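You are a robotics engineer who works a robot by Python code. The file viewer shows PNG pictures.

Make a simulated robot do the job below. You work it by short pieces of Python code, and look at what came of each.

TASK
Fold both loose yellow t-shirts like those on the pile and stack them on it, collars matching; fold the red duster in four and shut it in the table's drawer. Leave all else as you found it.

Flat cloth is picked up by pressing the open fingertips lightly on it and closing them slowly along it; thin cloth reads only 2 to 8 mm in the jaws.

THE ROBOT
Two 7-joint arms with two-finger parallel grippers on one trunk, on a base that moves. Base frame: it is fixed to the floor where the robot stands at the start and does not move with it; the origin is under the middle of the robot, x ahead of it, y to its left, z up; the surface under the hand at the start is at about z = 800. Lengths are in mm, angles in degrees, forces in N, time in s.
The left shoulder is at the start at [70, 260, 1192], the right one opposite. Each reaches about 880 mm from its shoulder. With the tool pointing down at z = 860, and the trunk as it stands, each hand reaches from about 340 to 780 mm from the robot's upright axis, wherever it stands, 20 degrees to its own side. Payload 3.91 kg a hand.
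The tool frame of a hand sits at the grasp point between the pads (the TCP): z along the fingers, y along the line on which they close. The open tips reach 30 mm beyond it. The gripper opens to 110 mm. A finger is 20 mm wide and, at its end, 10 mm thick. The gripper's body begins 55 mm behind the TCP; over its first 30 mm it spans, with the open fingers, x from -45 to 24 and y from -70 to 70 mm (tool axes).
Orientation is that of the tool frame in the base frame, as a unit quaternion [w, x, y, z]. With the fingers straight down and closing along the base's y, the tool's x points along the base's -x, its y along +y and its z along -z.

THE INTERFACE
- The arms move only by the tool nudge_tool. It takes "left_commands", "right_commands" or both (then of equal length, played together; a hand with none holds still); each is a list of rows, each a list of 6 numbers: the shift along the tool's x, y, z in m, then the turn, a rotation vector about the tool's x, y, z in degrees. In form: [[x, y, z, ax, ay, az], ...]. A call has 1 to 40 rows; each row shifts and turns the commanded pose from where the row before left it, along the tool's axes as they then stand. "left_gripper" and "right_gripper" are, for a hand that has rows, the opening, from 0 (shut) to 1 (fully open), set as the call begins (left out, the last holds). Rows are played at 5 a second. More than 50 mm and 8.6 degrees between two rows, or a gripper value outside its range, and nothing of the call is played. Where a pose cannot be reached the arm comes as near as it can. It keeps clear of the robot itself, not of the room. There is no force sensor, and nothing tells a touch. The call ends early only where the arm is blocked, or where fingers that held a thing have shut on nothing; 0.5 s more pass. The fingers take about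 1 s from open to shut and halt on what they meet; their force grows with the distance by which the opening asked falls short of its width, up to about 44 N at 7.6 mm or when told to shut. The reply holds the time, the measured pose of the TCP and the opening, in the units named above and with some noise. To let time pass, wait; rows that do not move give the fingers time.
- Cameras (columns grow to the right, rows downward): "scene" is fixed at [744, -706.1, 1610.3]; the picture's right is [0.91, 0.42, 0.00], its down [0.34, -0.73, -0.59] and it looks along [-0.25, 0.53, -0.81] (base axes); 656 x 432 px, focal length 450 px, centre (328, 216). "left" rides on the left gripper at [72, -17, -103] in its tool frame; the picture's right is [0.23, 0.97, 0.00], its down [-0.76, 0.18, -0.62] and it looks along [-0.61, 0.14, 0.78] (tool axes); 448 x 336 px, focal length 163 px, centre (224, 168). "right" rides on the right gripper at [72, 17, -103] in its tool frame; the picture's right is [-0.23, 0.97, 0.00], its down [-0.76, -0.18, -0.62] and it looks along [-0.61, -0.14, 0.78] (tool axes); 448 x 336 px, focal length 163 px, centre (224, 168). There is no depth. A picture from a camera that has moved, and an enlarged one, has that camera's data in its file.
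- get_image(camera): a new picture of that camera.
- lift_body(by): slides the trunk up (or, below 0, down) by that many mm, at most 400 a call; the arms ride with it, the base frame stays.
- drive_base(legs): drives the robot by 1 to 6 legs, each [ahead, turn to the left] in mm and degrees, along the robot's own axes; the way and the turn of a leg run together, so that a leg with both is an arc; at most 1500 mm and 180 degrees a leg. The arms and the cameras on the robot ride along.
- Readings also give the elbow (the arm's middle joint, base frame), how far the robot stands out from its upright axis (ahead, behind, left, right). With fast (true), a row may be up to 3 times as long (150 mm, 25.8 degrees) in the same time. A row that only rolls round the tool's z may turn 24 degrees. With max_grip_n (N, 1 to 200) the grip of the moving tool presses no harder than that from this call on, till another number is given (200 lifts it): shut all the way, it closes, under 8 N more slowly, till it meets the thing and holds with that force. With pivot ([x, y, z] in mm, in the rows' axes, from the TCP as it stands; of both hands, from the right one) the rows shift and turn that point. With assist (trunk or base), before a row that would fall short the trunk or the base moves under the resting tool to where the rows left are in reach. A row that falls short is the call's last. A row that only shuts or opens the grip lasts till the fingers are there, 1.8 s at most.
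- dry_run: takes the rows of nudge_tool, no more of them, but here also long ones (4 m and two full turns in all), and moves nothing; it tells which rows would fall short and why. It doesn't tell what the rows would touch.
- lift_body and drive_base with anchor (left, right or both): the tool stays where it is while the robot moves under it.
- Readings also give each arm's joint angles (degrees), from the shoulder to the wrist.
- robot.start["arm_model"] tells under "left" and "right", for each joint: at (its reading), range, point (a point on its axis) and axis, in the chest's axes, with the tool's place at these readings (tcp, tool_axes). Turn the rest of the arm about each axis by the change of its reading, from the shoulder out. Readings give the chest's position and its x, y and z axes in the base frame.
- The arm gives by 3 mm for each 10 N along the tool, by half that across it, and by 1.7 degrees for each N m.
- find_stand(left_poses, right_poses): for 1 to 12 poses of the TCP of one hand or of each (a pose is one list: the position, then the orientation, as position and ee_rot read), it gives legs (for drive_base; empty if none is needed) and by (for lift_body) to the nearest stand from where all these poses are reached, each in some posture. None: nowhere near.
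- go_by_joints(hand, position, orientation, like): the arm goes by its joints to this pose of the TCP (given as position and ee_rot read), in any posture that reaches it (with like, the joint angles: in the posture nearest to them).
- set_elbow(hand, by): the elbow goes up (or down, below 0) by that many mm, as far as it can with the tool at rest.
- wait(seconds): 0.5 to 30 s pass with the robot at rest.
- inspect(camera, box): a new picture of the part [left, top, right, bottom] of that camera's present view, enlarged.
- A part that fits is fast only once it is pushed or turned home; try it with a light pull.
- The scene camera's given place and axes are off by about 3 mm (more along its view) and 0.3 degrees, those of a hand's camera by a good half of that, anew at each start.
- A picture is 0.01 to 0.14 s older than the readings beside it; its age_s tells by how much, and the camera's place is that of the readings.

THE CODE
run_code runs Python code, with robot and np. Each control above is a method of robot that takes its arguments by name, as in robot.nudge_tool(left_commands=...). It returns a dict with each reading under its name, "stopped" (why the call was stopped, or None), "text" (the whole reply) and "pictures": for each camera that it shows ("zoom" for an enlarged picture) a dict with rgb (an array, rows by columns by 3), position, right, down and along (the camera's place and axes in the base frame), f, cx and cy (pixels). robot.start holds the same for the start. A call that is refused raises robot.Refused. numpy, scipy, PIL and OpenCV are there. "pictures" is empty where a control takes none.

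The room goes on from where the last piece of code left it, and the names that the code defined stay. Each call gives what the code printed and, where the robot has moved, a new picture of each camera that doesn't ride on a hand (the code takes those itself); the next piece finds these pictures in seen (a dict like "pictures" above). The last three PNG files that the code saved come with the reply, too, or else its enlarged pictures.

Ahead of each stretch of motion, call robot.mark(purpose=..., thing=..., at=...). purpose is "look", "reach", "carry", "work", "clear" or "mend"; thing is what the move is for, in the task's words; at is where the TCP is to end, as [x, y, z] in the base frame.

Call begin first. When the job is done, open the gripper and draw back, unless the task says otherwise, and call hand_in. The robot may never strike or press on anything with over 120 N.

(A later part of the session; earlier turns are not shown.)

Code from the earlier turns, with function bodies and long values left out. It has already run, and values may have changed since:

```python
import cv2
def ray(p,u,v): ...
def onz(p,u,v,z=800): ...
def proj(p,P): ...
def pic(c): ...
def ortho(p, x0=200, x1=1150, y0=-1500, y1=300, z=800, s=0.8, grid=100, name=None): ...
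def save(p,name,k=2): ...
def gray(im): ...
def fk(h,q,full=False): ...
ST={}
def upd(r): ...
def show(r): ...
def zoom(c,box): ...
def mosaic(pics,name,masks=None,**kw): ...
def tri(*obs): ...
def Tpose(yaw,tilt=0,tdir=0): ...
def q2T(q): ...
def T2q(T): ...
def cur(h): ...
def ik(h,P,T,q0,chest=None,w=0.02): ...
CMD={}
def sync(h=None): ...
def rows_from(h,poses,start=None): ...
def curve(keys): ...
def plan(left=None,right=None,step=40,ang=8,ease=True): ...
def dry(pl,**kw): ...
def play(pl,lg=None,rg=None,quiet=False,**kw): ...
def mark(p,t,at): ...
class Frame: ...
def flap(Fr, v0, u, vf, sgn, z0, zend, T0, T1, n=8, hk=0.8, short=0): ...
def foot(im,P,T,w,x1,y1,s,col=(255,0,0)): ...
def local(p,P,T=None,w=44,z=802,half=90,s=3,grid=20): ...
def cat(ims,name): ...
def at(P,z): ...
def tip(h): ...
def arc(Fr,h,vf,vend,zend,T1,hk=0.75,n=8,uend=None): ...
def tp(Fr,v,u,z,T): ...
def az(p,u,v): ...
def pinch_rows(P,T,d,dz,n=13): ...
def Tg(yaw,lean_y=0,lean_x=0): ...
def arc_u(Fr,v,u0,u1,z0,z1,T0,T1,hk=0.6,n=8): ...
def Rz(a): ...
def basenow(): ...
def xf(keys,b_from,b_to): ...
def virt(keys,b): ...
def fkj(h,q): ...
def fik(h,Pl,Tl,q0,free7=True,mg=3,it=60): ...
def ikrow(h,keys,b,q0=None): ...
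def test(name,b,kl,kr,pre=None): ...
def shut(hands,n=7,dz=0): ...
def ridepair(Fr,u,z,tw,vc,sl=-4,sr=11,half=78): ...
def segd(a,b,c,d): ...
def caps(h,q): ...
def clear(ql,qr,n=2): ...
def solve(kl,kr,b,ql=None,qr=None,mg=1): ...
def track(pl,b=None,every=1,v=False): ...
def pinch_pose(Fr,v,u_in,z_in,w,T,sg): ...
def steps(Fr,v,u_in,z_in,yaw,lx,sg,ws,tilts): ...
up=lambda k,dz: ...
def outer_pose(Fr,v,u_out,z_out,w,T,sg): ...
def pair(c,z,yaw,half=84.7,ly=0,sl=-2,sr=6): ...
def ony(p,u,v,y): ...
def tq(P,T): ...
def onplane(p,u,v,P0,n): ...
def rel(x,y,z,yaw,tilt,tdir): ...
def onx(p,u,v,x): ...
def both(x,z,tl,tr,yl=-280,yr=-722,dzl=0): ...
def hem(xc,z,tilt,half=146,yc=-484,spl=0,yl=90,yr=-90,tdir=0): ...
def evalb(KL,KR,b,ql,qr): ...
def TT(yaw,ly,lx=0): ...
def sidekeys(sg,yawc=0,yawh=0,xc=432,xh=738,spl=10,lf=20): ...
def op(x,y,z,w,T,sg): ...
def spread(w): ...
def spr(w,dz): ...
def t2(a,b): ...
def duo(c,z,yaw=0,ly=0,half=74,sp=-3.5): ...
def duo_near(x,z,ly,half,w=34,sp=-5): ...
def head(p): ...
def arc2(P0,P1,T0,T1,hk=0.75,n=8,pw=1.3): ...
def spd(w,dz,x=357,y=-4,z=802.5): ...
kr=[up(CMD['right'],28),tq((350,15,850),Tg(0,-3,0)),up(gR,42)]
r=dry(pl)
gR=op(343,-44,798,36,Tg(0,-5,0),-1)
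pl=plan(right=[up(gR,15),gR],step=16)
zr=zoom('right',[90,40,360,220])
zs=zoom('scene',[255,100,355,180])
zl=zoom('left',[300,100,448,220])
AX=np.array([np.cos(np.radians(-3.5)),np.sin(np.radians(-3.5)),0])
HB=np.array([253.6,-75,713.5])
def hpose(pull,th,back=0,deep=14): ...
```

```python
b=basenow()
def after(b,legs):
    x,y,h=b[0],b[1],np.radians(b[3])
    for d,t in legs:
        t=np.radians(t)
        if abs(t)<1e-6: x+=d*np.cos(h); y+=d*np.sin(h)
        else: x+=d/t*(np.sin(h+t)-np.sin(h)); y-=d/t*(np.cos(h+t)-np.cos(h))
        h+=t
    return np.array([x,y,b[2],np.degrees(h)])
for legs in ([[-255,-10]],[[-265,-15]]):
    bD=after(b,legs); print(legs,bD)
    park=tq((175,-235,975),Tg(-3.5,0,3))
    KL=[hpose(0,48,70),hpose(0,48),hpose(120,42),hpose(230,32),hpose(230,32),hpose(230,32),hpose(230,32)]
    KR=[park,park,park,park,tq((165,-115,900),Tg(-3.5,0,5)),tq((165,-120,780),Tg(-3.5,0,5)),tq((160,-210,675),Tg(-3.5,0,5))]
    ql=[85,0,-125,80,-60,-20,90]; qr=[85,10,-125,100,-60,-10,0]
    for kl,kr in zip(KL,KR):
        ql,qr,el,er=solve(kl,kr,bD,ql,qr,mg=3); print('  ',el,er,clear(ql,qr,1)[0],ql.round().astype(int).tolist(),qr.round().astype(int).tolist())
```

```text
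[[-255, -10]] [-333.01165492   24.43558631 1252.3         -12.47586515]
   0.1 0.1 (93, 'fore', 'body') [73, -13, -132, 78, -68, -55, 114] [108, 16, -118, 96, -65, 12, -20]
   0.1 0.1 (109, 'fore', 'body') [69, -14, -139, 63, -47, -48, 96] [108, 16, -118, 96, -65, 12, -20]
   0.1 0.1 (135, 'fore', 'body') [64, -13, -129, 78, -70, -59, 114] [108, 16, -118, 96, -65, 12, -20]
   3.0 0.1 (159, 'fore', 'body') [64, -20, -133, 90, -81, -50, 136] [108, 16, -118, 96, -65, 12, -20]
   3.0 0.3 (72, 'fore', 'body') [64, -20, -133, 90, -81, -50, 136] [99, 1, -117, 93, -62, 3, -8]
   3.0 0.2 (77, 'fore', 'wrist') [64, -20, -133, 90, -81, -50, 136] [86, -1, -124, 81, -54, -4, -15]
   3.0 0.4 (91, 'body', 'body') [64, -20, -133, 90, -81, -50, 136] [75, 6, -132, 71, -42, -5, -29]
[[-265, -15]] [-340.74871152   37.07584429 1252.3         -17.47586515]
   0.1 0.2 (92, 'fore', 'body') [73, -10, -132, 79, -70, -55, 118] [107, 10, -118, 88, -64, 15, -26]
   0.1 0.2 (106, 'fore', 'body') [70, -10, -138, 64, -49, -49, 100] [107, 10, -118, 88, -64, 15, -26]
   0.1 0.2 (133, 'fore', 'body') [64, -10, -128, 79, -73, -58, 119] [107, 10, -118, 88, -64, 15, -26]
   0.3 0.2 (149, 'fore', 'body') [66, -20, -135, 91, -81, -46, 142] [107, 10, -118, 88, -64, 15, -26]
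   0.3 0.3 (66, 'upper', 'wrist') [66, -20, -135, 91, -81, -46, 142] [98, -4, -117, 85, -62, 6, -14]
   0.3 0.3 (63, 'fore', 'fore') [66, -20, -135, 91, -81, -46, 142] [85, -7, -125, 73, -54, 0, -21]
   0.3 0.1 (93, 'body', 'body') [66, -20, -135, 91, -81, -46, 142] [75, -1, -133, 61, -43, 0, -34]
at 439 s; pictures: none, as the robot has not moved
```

```python
legs=[[-265,-12]]; bD=after(basenow(),legs); print(bD)
park=tq((175,-235,975),Tg(-3.5,0,3)); preL=tq((170,-60,880),Tpose(86.5,30,-3.5))
vR=virt([park],bD)[0]; vL=virt([preL],bD)[0]; print(vR[0],vL[0])
kr=[tq((344,-18,840),Tg(0,-4,0)),tq((348,0,900),Tg(0,-2,0)),tq((385,-50,955),Tg(4,0,1)),vR]
kl=[tq((360,260,895),Tg(25,0,0)),tq((380,230,895),Tpose(50,8,0)),tq((405,170,890),Tpose(75,18,5)),vL]
pl=plan(left=kl,right=kr,step=24); r=dry(pl); m=track(pl,every=2)
if 'short' not in r['text'] and m>20:
    mark('carry','red duster, folded',[160,-205,705])
    play(pl,rg=0,max_grip_n=12)
    ps=pic('scene'); zs=zoom('scene',[220,60,420,260]); save(zs,'zs.png',1.4)
    print(ST['right_grip_width'])
```

```text
[-342.12689087   30.28774061 1252.3         -14.47586515]
[ 478.93001756 -160.90591314 1004.95888604] [424.37232844   7.24528977 905.98076211]
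dry 17 rows: every row is in reach
clearance [158, 129, 100, 91, 95, 85, 78, 77, 77]
t 442.9 rows 17
  left [424.1   6.8 906.1] err [-0.3 -0.4  0.1] rot 0.4 w 43.5 q [97, -8, -124, 105, -71, -27, 125] el [368.0, 156.0, 1281.0]
  right [ 478.9 -161.  1004.7] err [-0.  -0.1 -0.3] rot 0.4 w 8.9 q [107, 13, -118, 91, -65, 13, -23] el [338.0, -348.0, 1350.0]
  chest [-79.7, -8.5, 1252.1]
8.9
at 444 s; pictures: scene, zs.png
```

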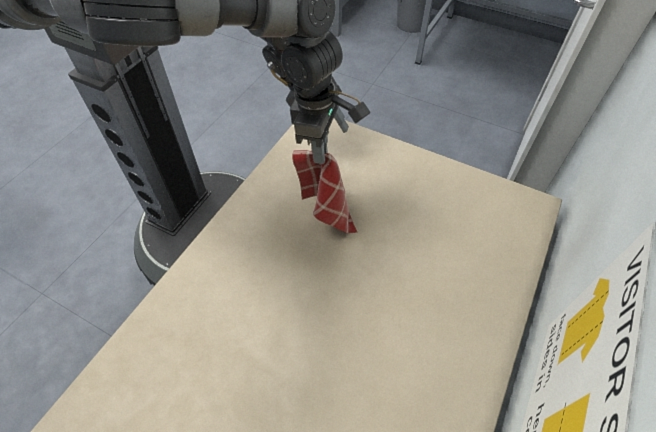

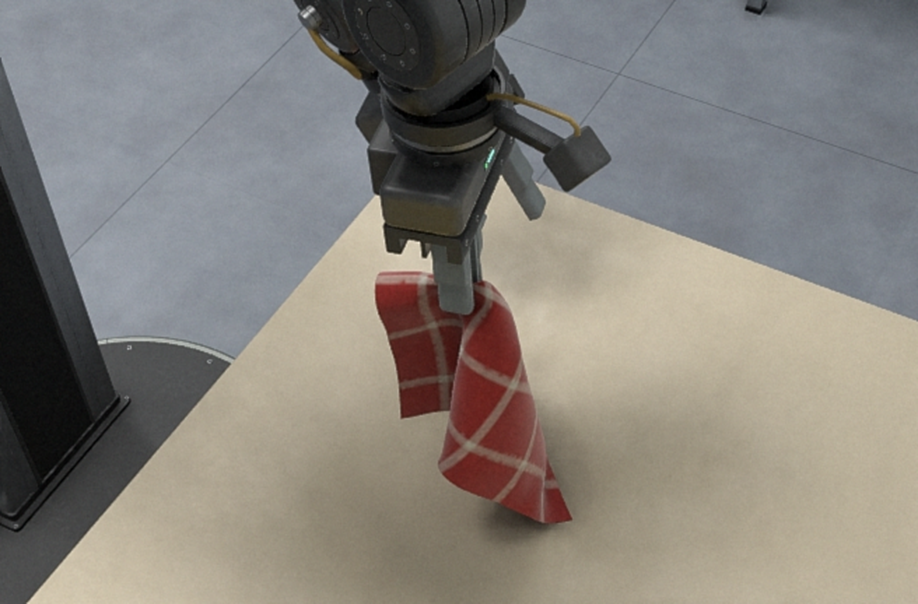

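```python
pl_=pic('left'); pr_=pic('right')
cat([cv2.resize(z['rgb'],None,fx=1.7,fy=1.7) for z in (pl_,pr_)],'raw.png')
zs=zoom('scene',[270,130,390,250]); save(zs,'zs.png',1.7)
zr=zoom('right',[120,20,340,200]); save(zr,'zr.png',2.2)
```

```text
at 445 s; pictures: raw.png, zs.png, zr.png
```

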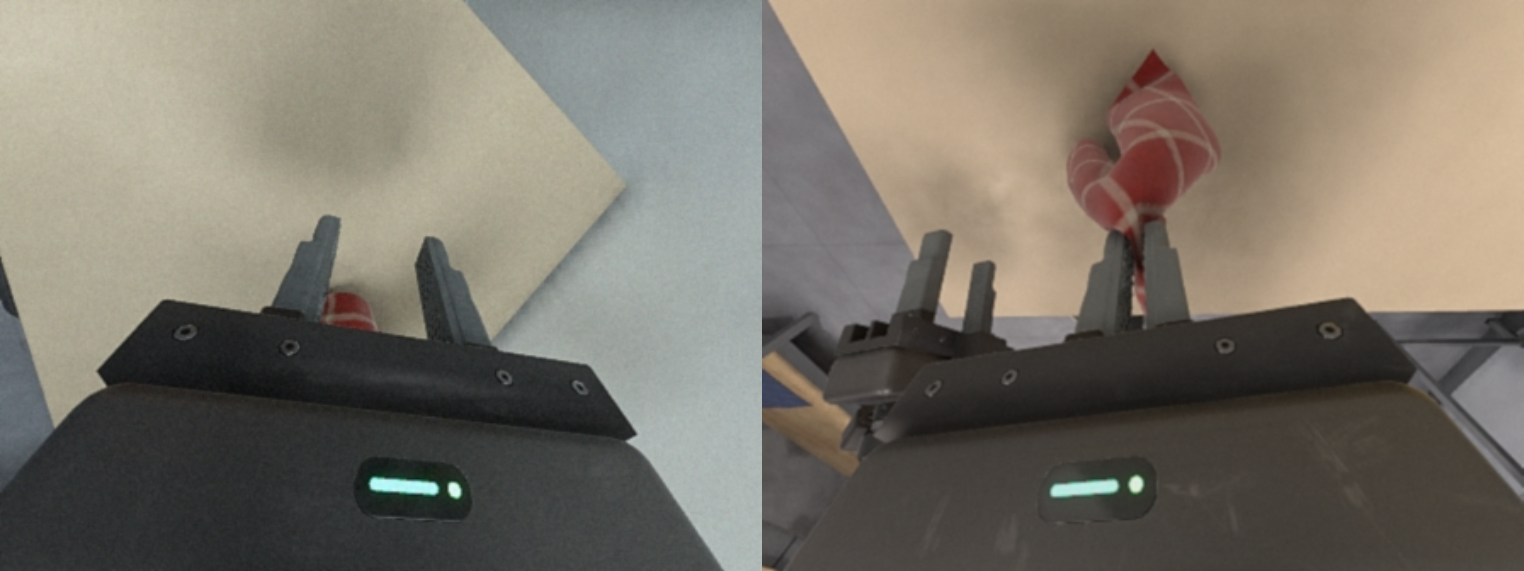

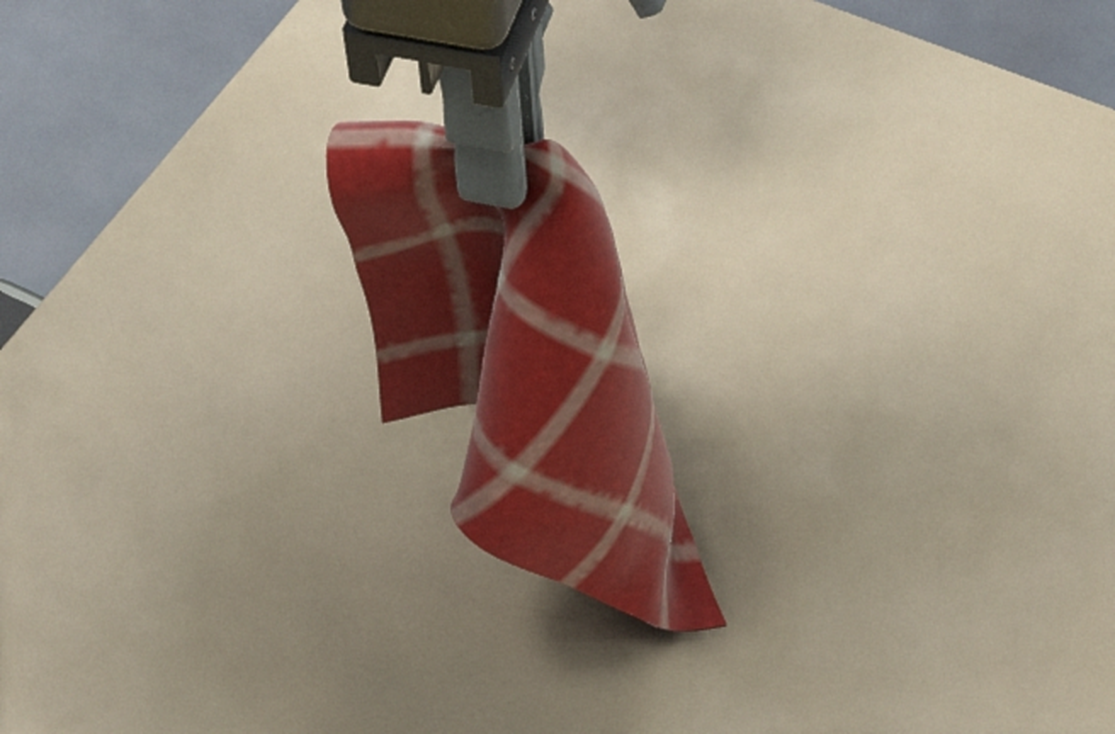

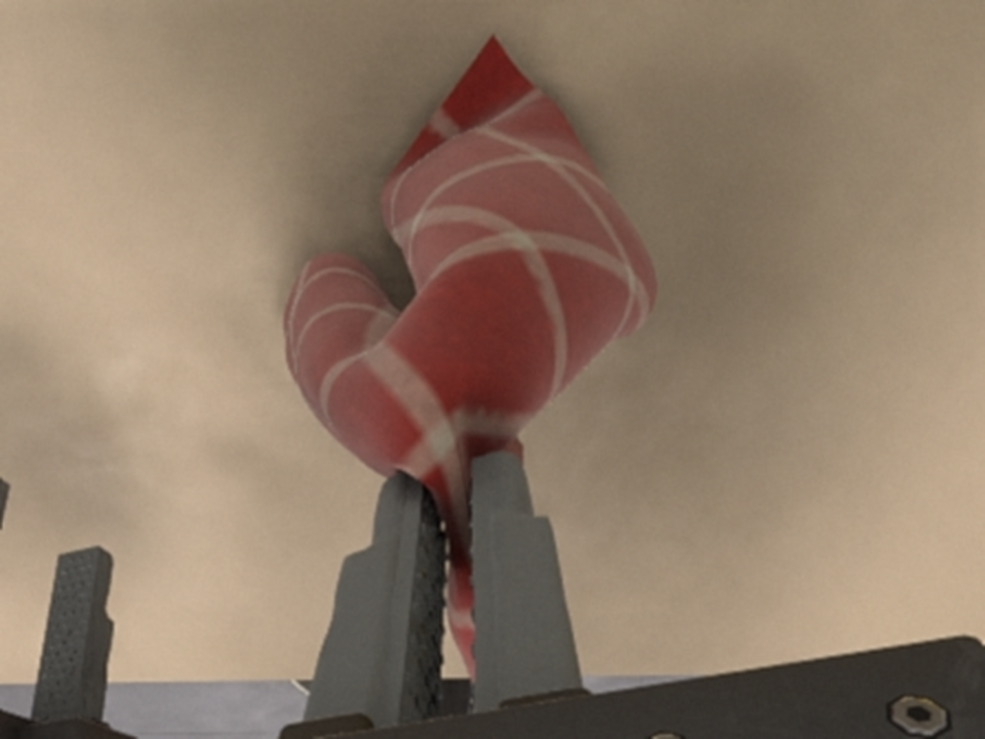

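```python
kr=[tq((505,-150,1015),Tg(5,0,3)),tq((535,-135,1048),Tg(0,0,5))]
kl=[tq((435,60,900),Tpose(88,25,-30)),tq((450,90,925),Tpose(90,38,-70))]
pl=plan(left=kl,right=kr,step=22); r=dry(pl); m=track(pl,every=2)
if 'short' not in r['text'] and m>20:
    mark('mend','red duster',kr[-1][0])
    play(pl)
    robot.wait(seconds=1.0)
    pl_=pic('left'); pr_=pic('right'); ps=pic('scene')
    cat([cv2.resize(z['rgb'],None,fx=1.7,fy=1.7) for z in (pl_,pr_)],'raw.png')
    zs=zoom('scene',[280,90,440,240]); save(zs,'zs.png',1.7)
```

```text
dry 7 rows: every row is in reach
clearance [89, 134, 175, 199]
t 446.4 rows 7
  left [443.1 107.1 948.7] err [-0.6 -0.3  0.1] rot 0.2 w 43.5 q [93, 41, -116, 113, -28, -7, 67] el [314.0, 463.0, 1255.0]
  right [ 532.5 -135.  1077.7] err [ 0.1  0.  -0.2] rot 0.2 w 8.9 q [112, 6, -117, 75, -70, 23, -24] el [334.0, -299.0, 1383.0]
  chest [-79.9, -8.8, 1253.2]
at 449 s; pictures: scene, raw.png, zs.png
```

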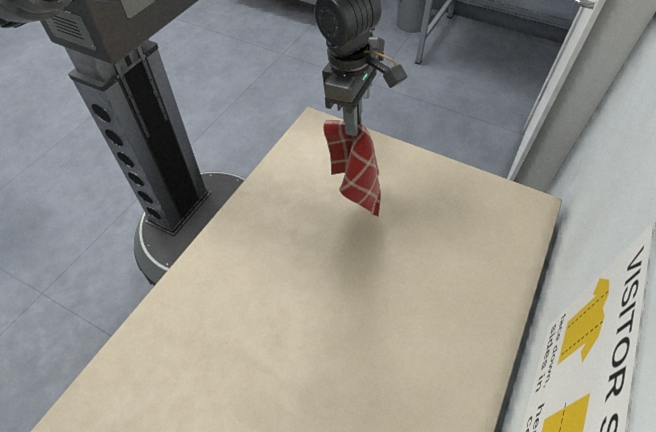

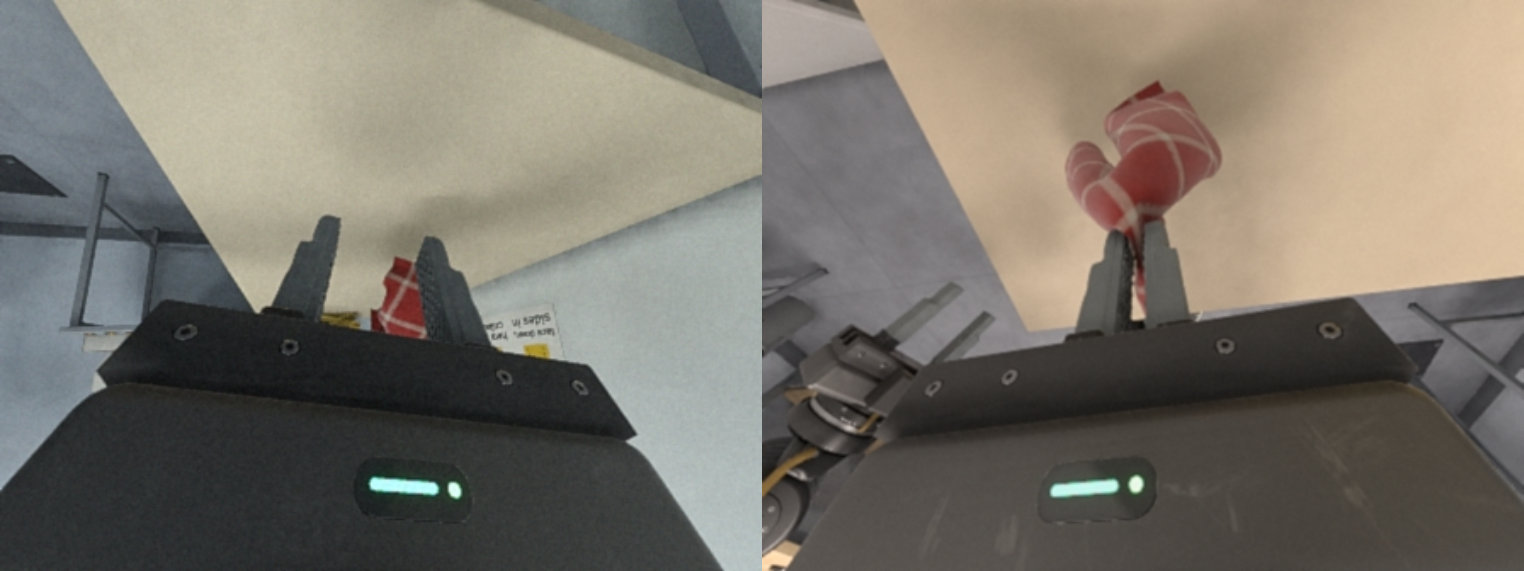

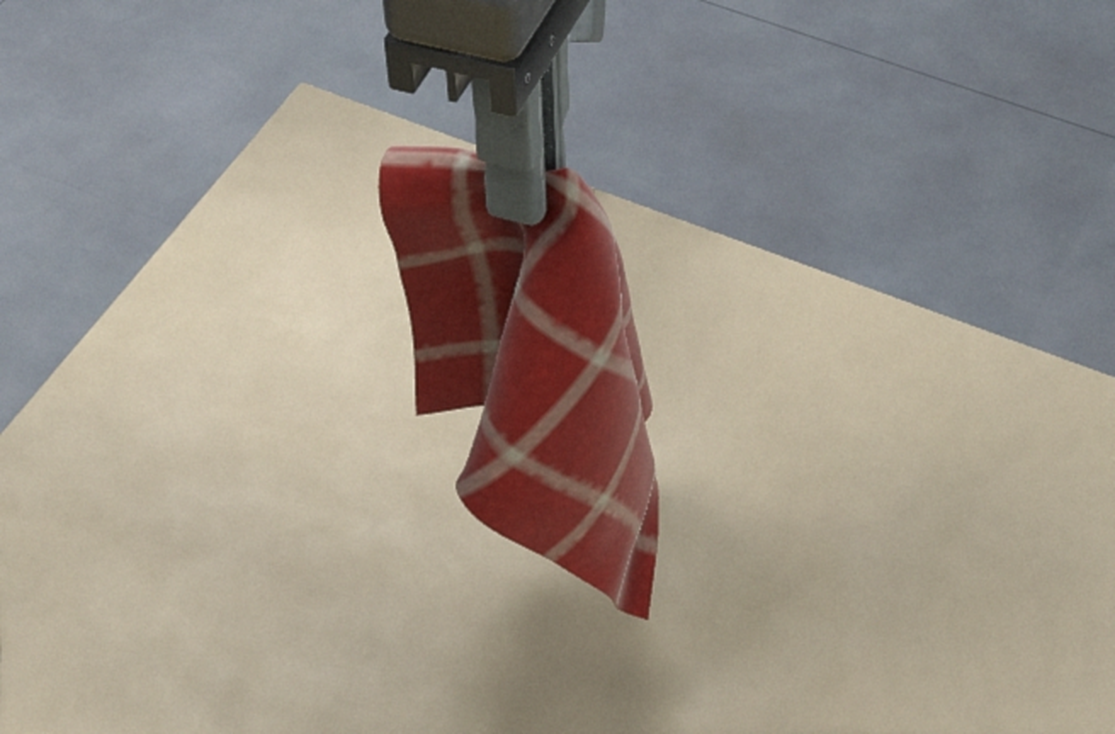

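```python
zl=zoom('left',[190,130,290,205]); save(zl,'zl.png',2)
zr=zoom('right',[160,35,290,150]); save(zr,'zr.png',2)
print('far corner',tri((zs,648/1.7,619/1.7),(pr_,(1158-762)/1.7,81/1.7)))
print('near corner at y=-135',ony(zs,417/1.7,414/1.7,-135),'spine end',ony(zs,385/1.7,152/1.7,-135))
```

```text
far corner (array([ 609.8, -164.4,  855.5]), array([0.7, 0.7]))
near corner at y=-135 [ 487.87644241 -135.          897.98200292] spine end [ 473.66375468 -135.         1040.49553455]
at 449 s; pictures: zl.png, zr.png
```

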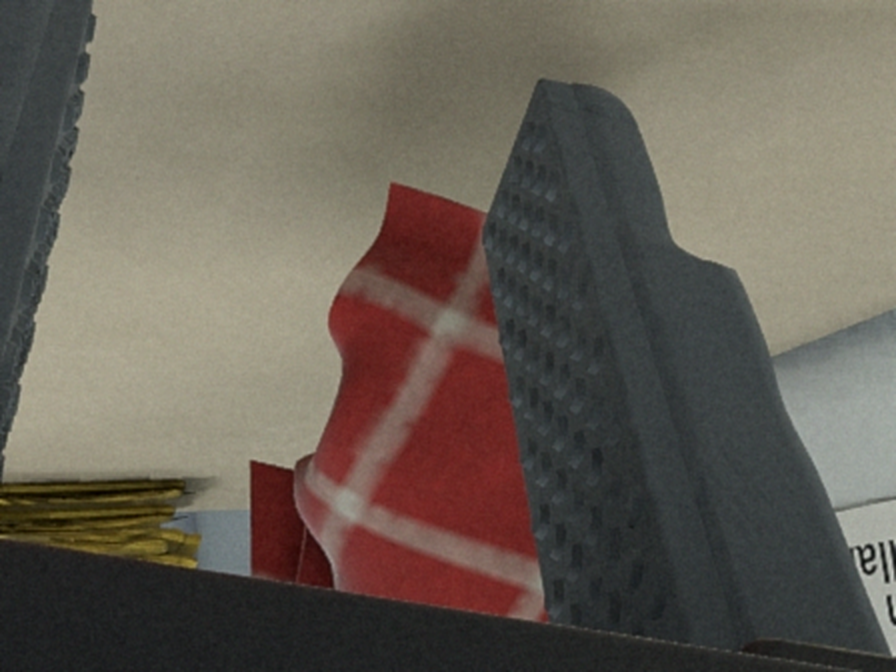

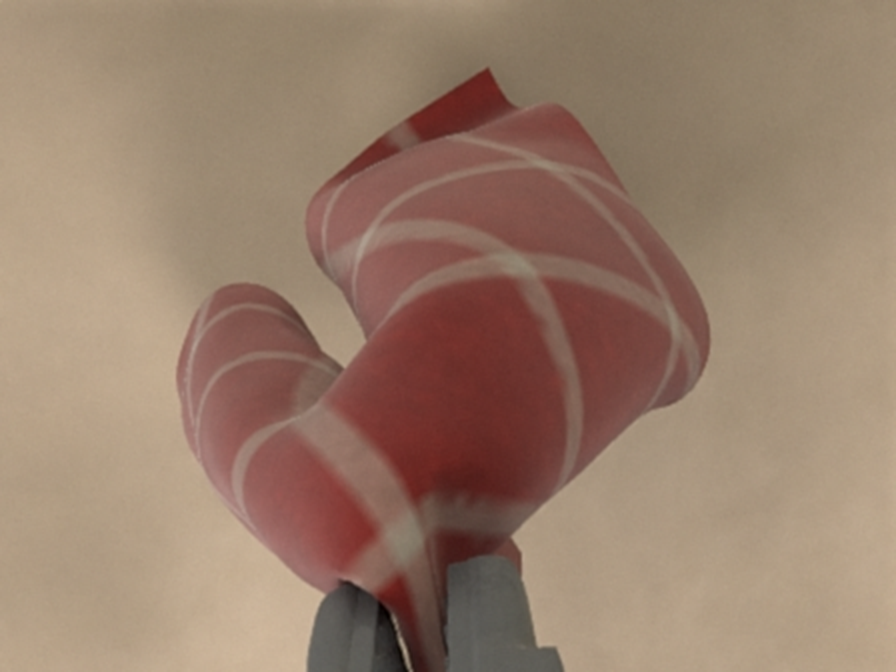

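```python
kr=[tq((540,-80,1050),Tg(0,0,5)),tq((540,-35,1040),Tg(0,0,5)),tq((500,-30,985),Tg(0,0,8)),tq((450,-30,925),Tg(0,0,14)),tq((400,-30,875),Tg(0,0,20)),tq((362,-30,848),Tg(0,0,24))]
kl=[tq((460,130,925),Tpose(90,28,-70)),tq((475,170,920),Tpose(90,18,-70)),tq((490,185,915),Tpose(90,10,-70)),tq((505,190,910),Tpose(90,5,-70)),tq((520,185,905),Tg(90,0,0)),tq((530,175,900),Tg(90,0,0))]
pl=plan(left=kl,right=kr,step=22); r=dry(pl); m=track(pl,every=2)
if 'short' not in r['text'] and m>20:
    mark('mend','red duster',kr[-1][0])
    play(pl)
    pl_=pic('left'); pr_=pic('right'); ps=pic('scene')
    cat([cv2.resize(z['rgb'],None,fx=1.7,fy=1.7) for z in (pl_,pr_)],'raw.png')
    zs=zoom('scene',[250,100,410,230]); save(zs,'zs.png',1.7)
```

```text
dry 19 rows: every row is in reach
clearance [194, 171, 150, 127, 114, 109, 109, 121, 144, 168]
t 453.0 rows 19
  left [529.1 174.8 929.6] err [-0.9 -0.2 -0.4] rot 0.2 w 43.5 q [99, 18, -125, 79, -60, 14, 65] el [371.0, 323.0, 1299.0]
  right [350.  -30.9 874.8] err [ 0.2 -0.9 -0.6] rot 0.3 w 8.9 q [92, -10, -124, 110, -69, -31, 29] el [350.0, -194.0, 1252.0]
  chest [-79.7, -8.9, 1258.5]
at 453 s; pictures: scene, raw.png, zs.png
```

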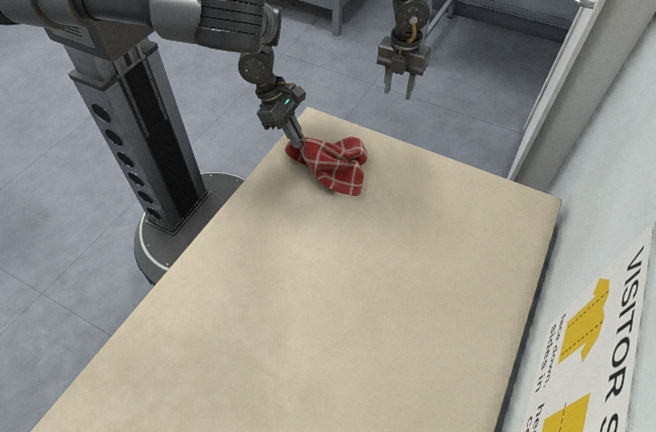

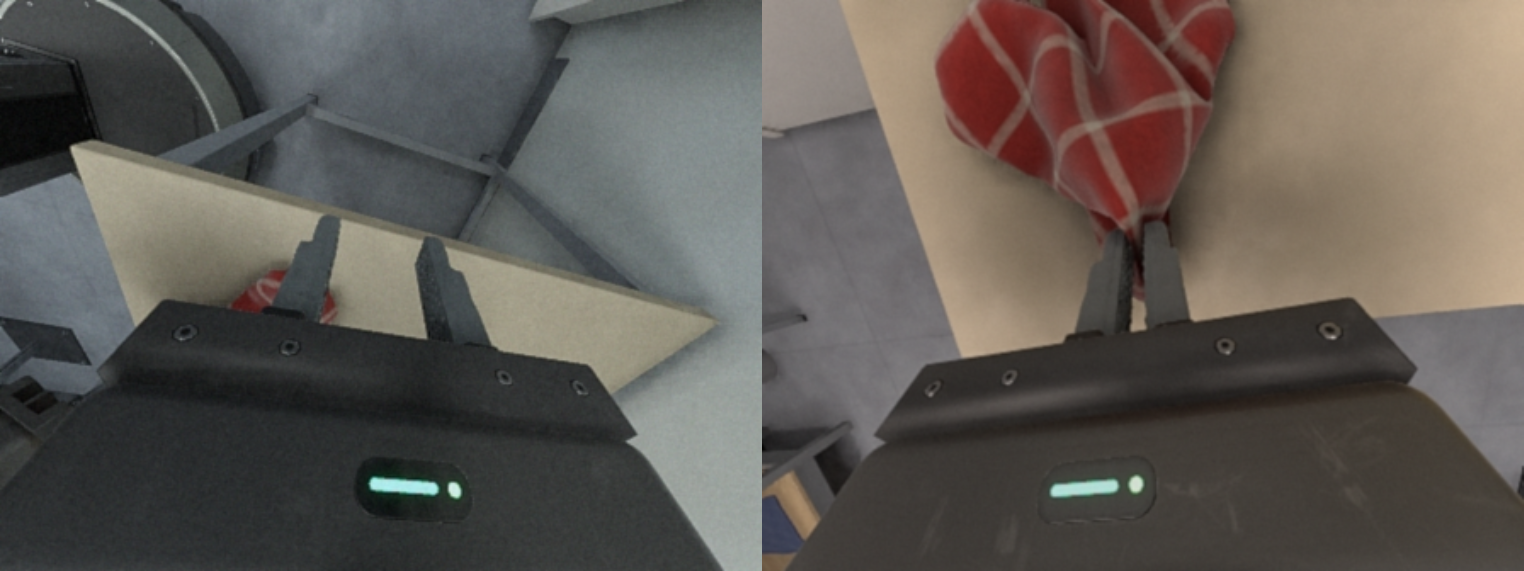

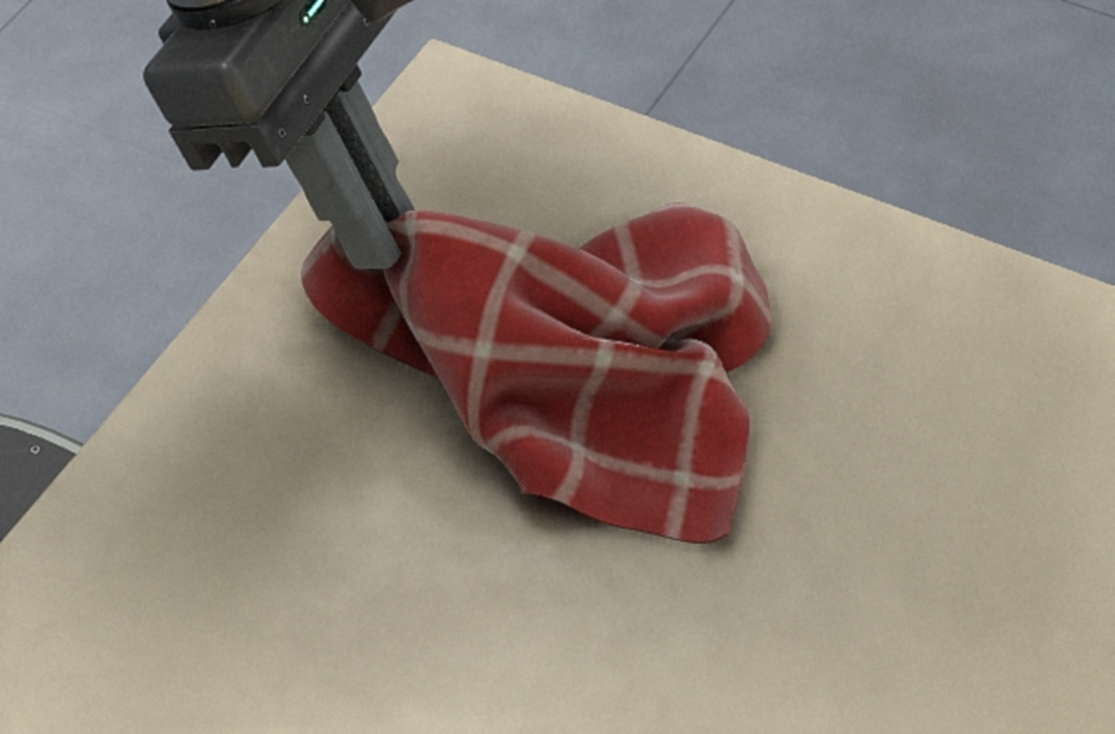

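```python
kr=[tq((340,-30,838),Tg(0,0,24)),tq((325,-30,832),Tg(0,0,22))]
pl=plan(right=kr,step=20); r=dry(pl)
if 'short' not in r['text']:
    play(pl,quiet=True)
    play({'right':[CMD['right']]},rg=70,max_grip_n=200,quiet=True)
    kr=[tq((315,-35,880),Tg(0,0,15)),tq((360,-130,920),Tg(-30,0,5))]
    pl=plan(right=kr,step=30); play(pl,rg=44)
    pl_=pic('left'); pr_=pic('right'); ps=pic('scene')
    cat([cv2.resize(z['rgb'],None,fx=1.7,fy=1.7) for z in (pl_,pr_)],'raw.png')
    zs=zoom('scene',[240,100,400,230]); save(zs,'zs.png',1.7)
    mosaic([ps,pl_,pr_],'m.png',x0=230,x1=580,y0=-200,y1=160,z=805,s=1.5,grid=50)
```

```text
dry 2 rows: every row is in reach
t 457.0 rows 8
  right [ 357.9 -128.9  950.3] err [ 0.2 -0.2  0.4] rot 0.1 w 44.0 q [102, 10, -116, 116, -67, -3, 41] el [348.0, -326.0, 1321.0]
  chest [-79.7, -8.5, 1252.3]
at 457 s; pictures: scene, raw.png, zs.png, m.png
```

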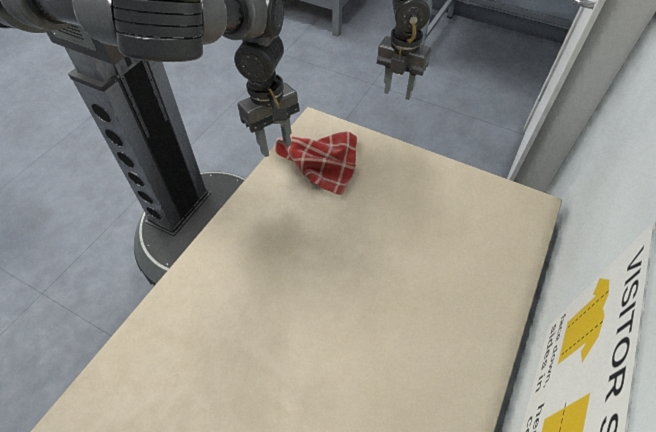

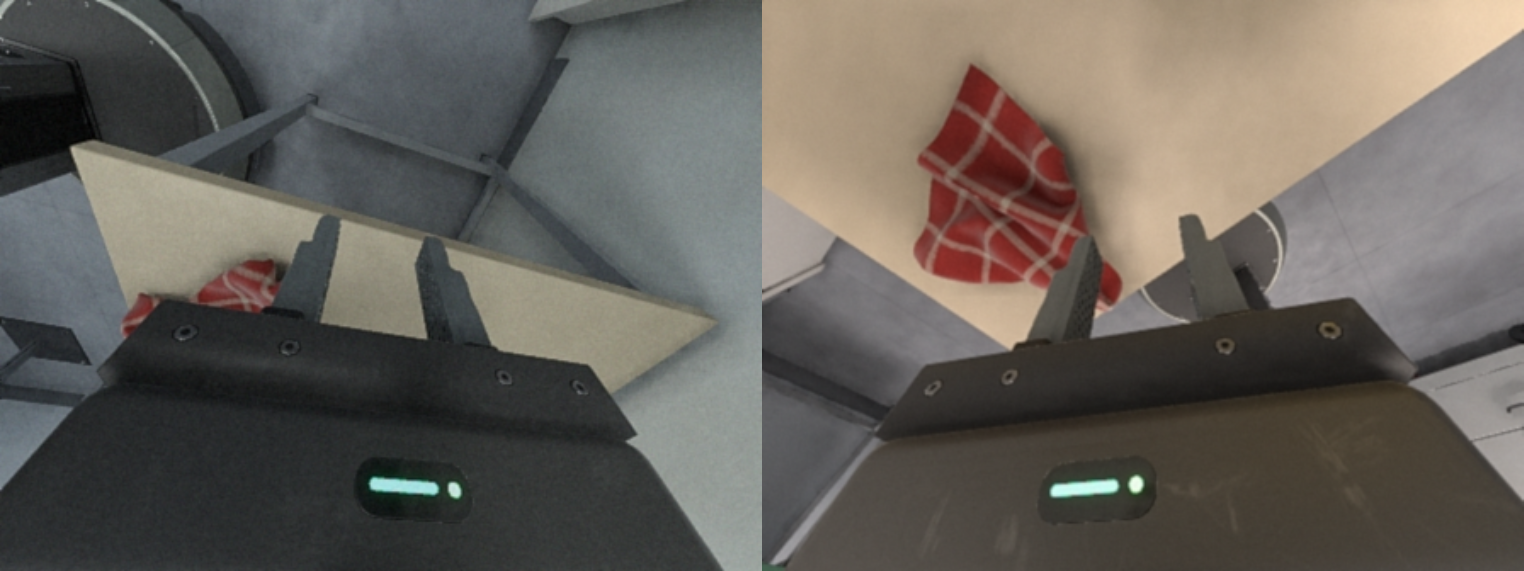

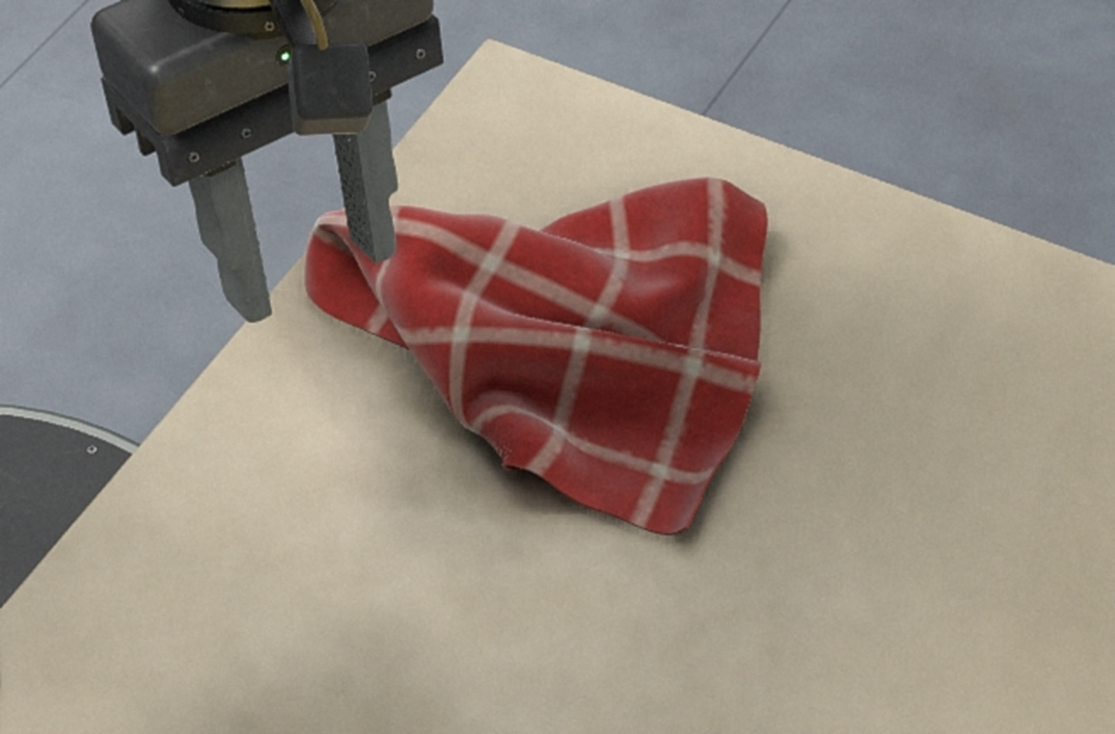

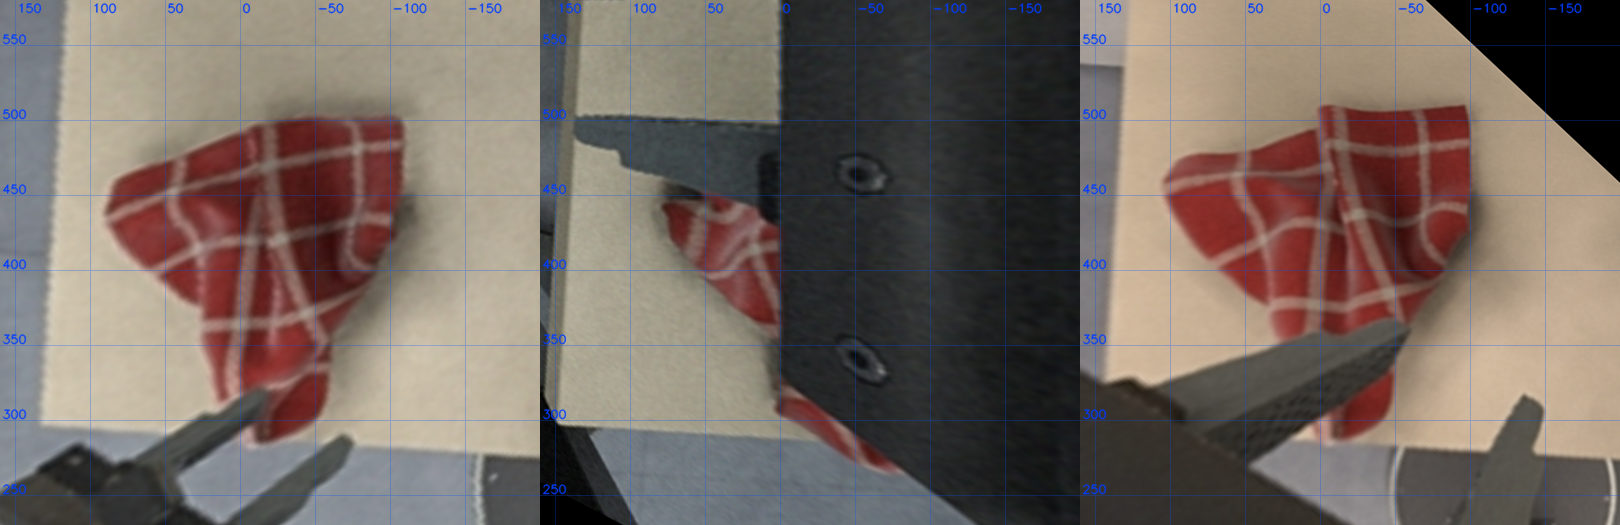

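```python
pA=pr_; zA=zs
kl=[tq((490,115,885),Tg(100,0,0)),tq((462,62,865),Tg(108,-2,-2))]
kr=[tq((440,-105,895),Tg(-62,0,0)),tq((492,-86,865),Tg(-90,2,-2))]
pl=plan(left=kl,right=kr,step=30); r=dry(pl); m=track(pl,every=2)
if 'short' not in r['text'] and m>20:
    mark('mend','red duster',kl[-1][0])
    play(pl,lg=40,rg=40)
    pl_=pic('left'); pr_=pic('right'); ps=pic('scene')
    zl=zoom('left',[110,50,330,215]); zr=zoom('right',[120,50,340,215])
    cat([cv2.resize(z['rgb'],None,fx=1.8,fy=1.8) for z in (zl,zr)],'raw.png')
    cat([local(pl_,CMD['left'][0],CMD['left'][1],40,z=808,half=80,s=4),local(pr_,CMD['right'][0],CMD['right'][1],40,z=808,half=80,s=4)],'loc.png')
```

```text
dry 9 rows: every row is in reach
clearance [187, 132, 103, 79, 55]
t 459.3 rows 9
  left [461.7  63.  895.1] err [-1.  -0.3  0.1] rot 0.2 w 40.5 q [93, 10, -116, 86, -62, 6, 97] el [380.0, 271.0, 1259.0]
  right [493.8 -87.3 895.5] err [ 0.8 -0.3  0.5] rot 0.2 w 40.2 q [90, 1, -114, 67, -67, 12, 66] el [358.0, -267.0, 1243.0]
  chest [-79.8, -8.7, 1252.4]
at 459 s; pictures: scene, raw.png, loc.png
```

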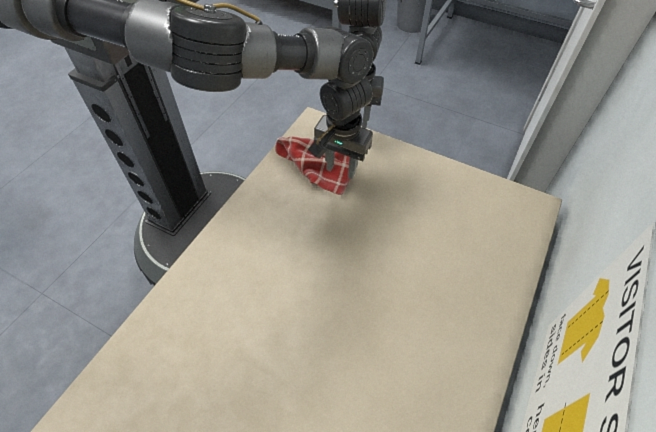

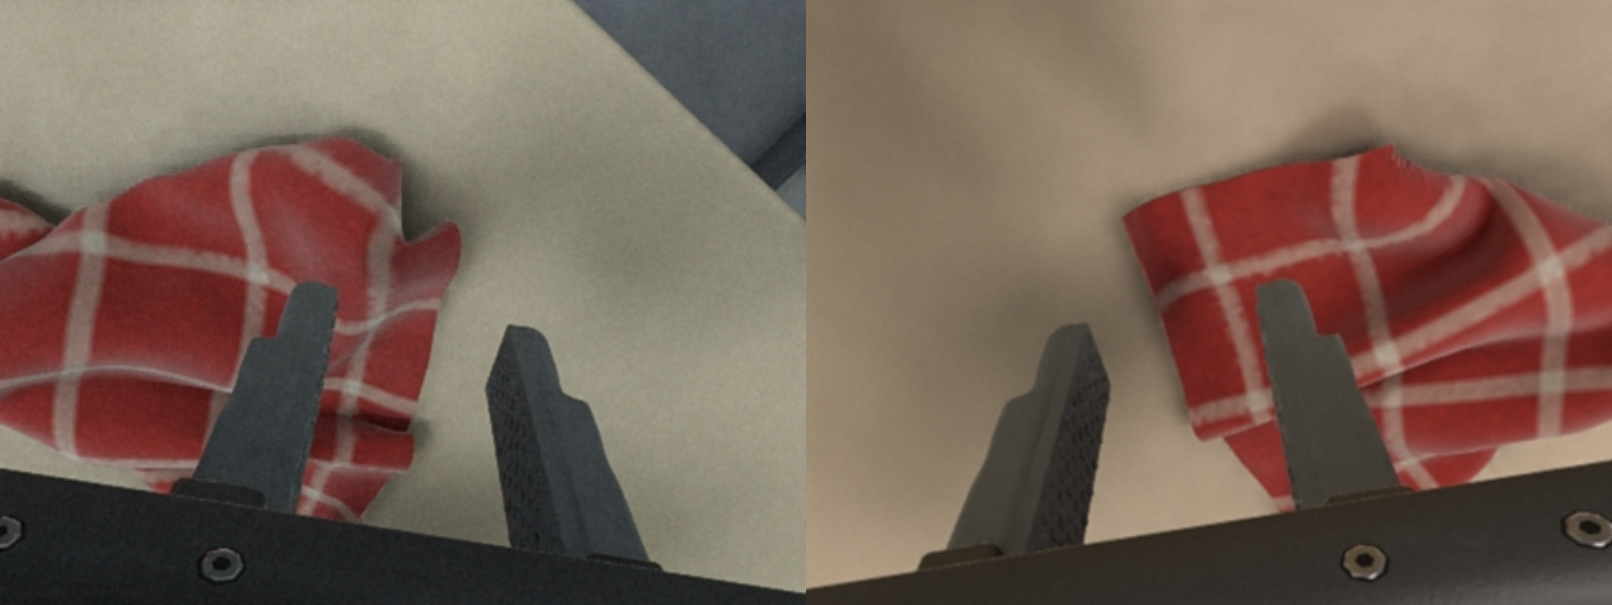

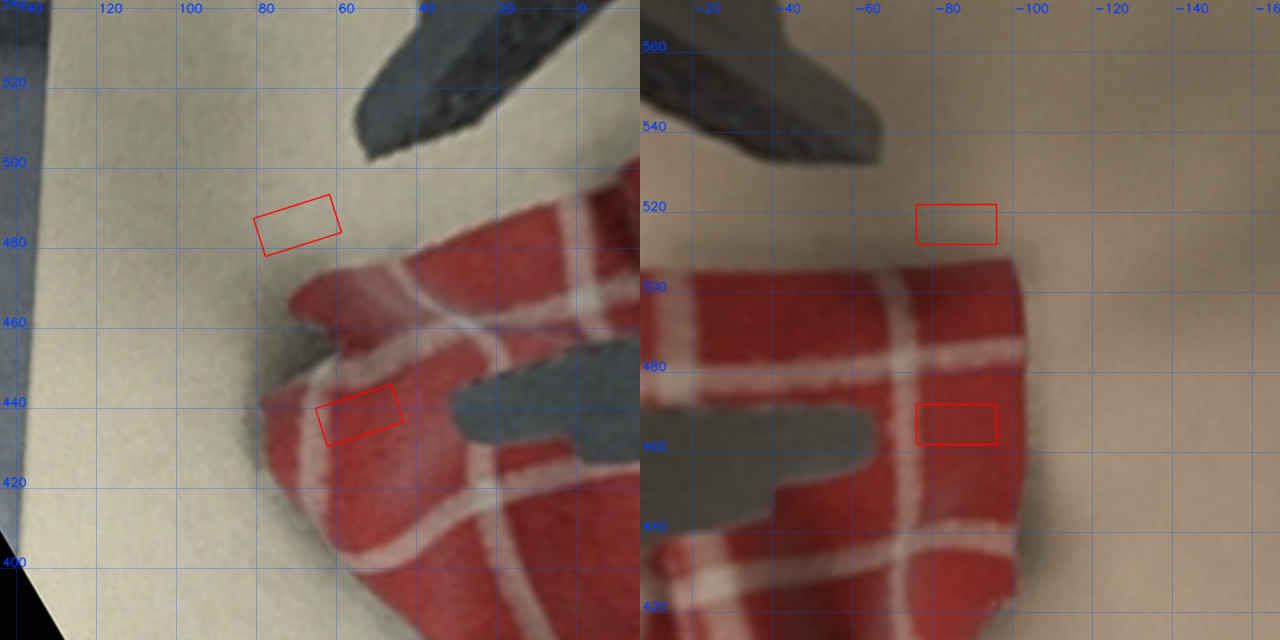

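```python
gL=op(479,56,798,30,Tg(110,-1.5,-1.5),-1); gR=op(511,-84,798,36,Tg(-90,1.5,-1.5),1)
pl=plan(left=[up(gL,25),gL],right=[up(gR,25),gR],step=16); r=dry(pl); m=track(pl,every=2)
if 'short' not in r['text'] and m>15:
    mark('mend','red duster',gL[0])
    play(pl,lg=30,rg=36)
    shut(['left','right'],7)
    zl=zoom('left',[110,50,330,215]); zr=zoom('right',[120,50,340,215])
    cat([cv2.resize(z['rgb'],None,fx=1.8,fy=1.8) for z in (zl,zr)],'raw.png')
    print(tip('left'),tip('right'))
```

```text
dry 6 rows: every row is in reach
clearance [52, 41, 39]
t 461.2 rows 6
  left [464.7  51.5 831.4] err [-0.7 -0.4  2.8] rot 0.6 w 28.6 q [86, 6, -118, 76, -60, 4, 95] el [378.0, 245.0, 1209.0]
  right [493.8 -85.4 831.2] err [ 0.  -0.6  2.5] rot 0.2 w 36.2 q [84, -2, -117, 60, -63, 10, 62] el [354.0, -249.0, 1196.0]
  chest [-81.2, -8.8, 1252.5]
t 463.8 rows 1
  left [464.5  51.4 832.2] err [-0.9 -0.5  3.6] rot 0.2 w 6.2 q [86, 6, -118, 77, -60, 4, 95] el [378.0, 245.0, 1209.9]
  right [493.8 -85.3 831.7] err [ 0.  -0.5  3. ] rot 0.3 w 3.0 q [84, -2, -117, 59, -63, 10, 62] el [353.0, -248.0, 1196.0]
  chest [-81.5, -8.7, 1252.4]
[464.90592538  50.8811145  798.65419945] [493.00616815 -84.01233419 798.73270339]
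at 464 s; pictures: scene, raw.png
```

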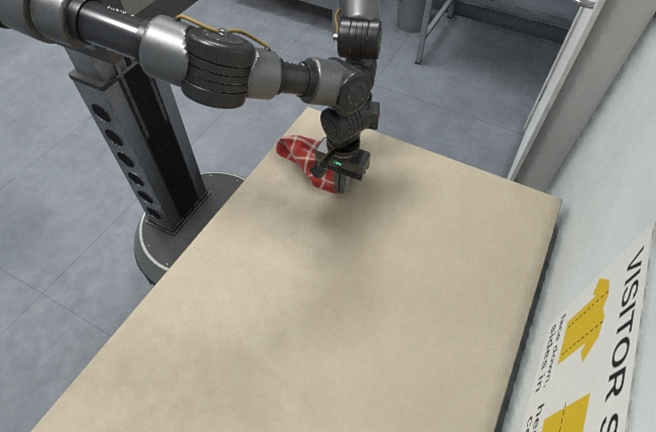

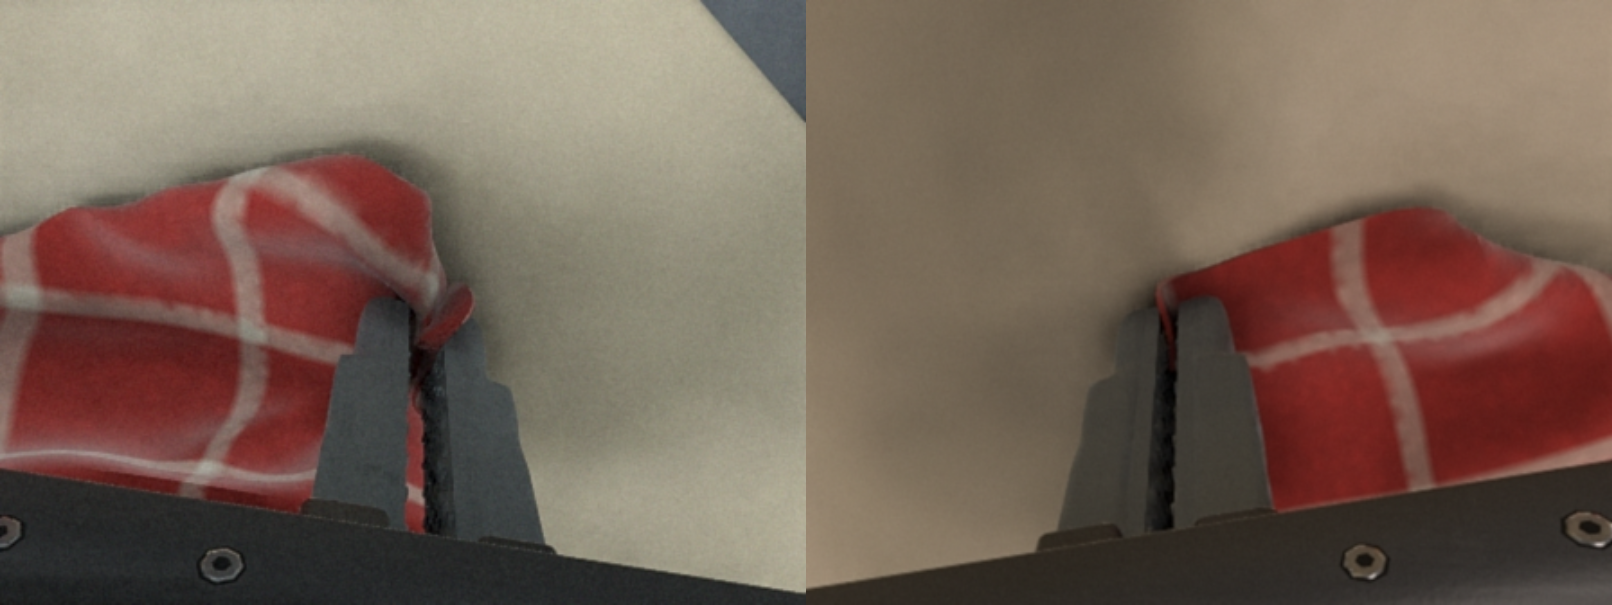

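```python
kl=[tq((462,56,835),Tg(104,0,-1.5)),tq((440,58,930),Tg(95,0,-1.5)),tq((390,56,1020),Tg(90,4,-1.5)),tq((360,55,1075),Tg(90,6,-1.5))]
kr=[tq((487,-96,835),Tg(-88,0,-1.5)),tq((450,-112,930),Tg(-88,0,-1.5)),tq((392,-119,1020),Tg(-90,-4,-1.5)),tq((360,-121,1075),Tg(-90,-6,-1.5))]
pl=plan(left=kl,right=kr,step=28); r=dry(pl); m=track(pl,every=3)
if 'short' not in r['text'] and m>15:
    mark('mend','red duster',kl[-1][0])
    play(pl,lg=0,rg=0,max_grip_n=15)
    pl_=pic('left'); pr_=pic('right'); ps=pic('scene')
    cat([cv2.resize(z['rgb'],None,fx=1.7,fy=1.7) for z in (pl_,pr_)],'raw.png')
    zs=zoom('scene',[190,50,390,220]); save(zs,'zs.png',1.7)
```

```text
dry 13 rows: every row is in reach
clearance [48, 72, 80, 83, 84]
t 466.9 rows 13
  left [ 356.4   54.9 1104.9] err [-0.5 -0.9  0.1] rot 0.5 w 3.0 q [121, 14, -106, 122, -67, 15, 111] el [328.0, 293.0, 1439.0]
  right [ 357.  -121.5 1105.5] err [0.1 0.3 0.7] rot 0.4 w 1.9 q [119, 16, -103, 121, -71, 15, 104] el [304.0, -361.0, 1426.0]
  chest [-79.1, -8.8, 1251.9]
at 469 s; pictures: scene, raw.png, zs.png
```

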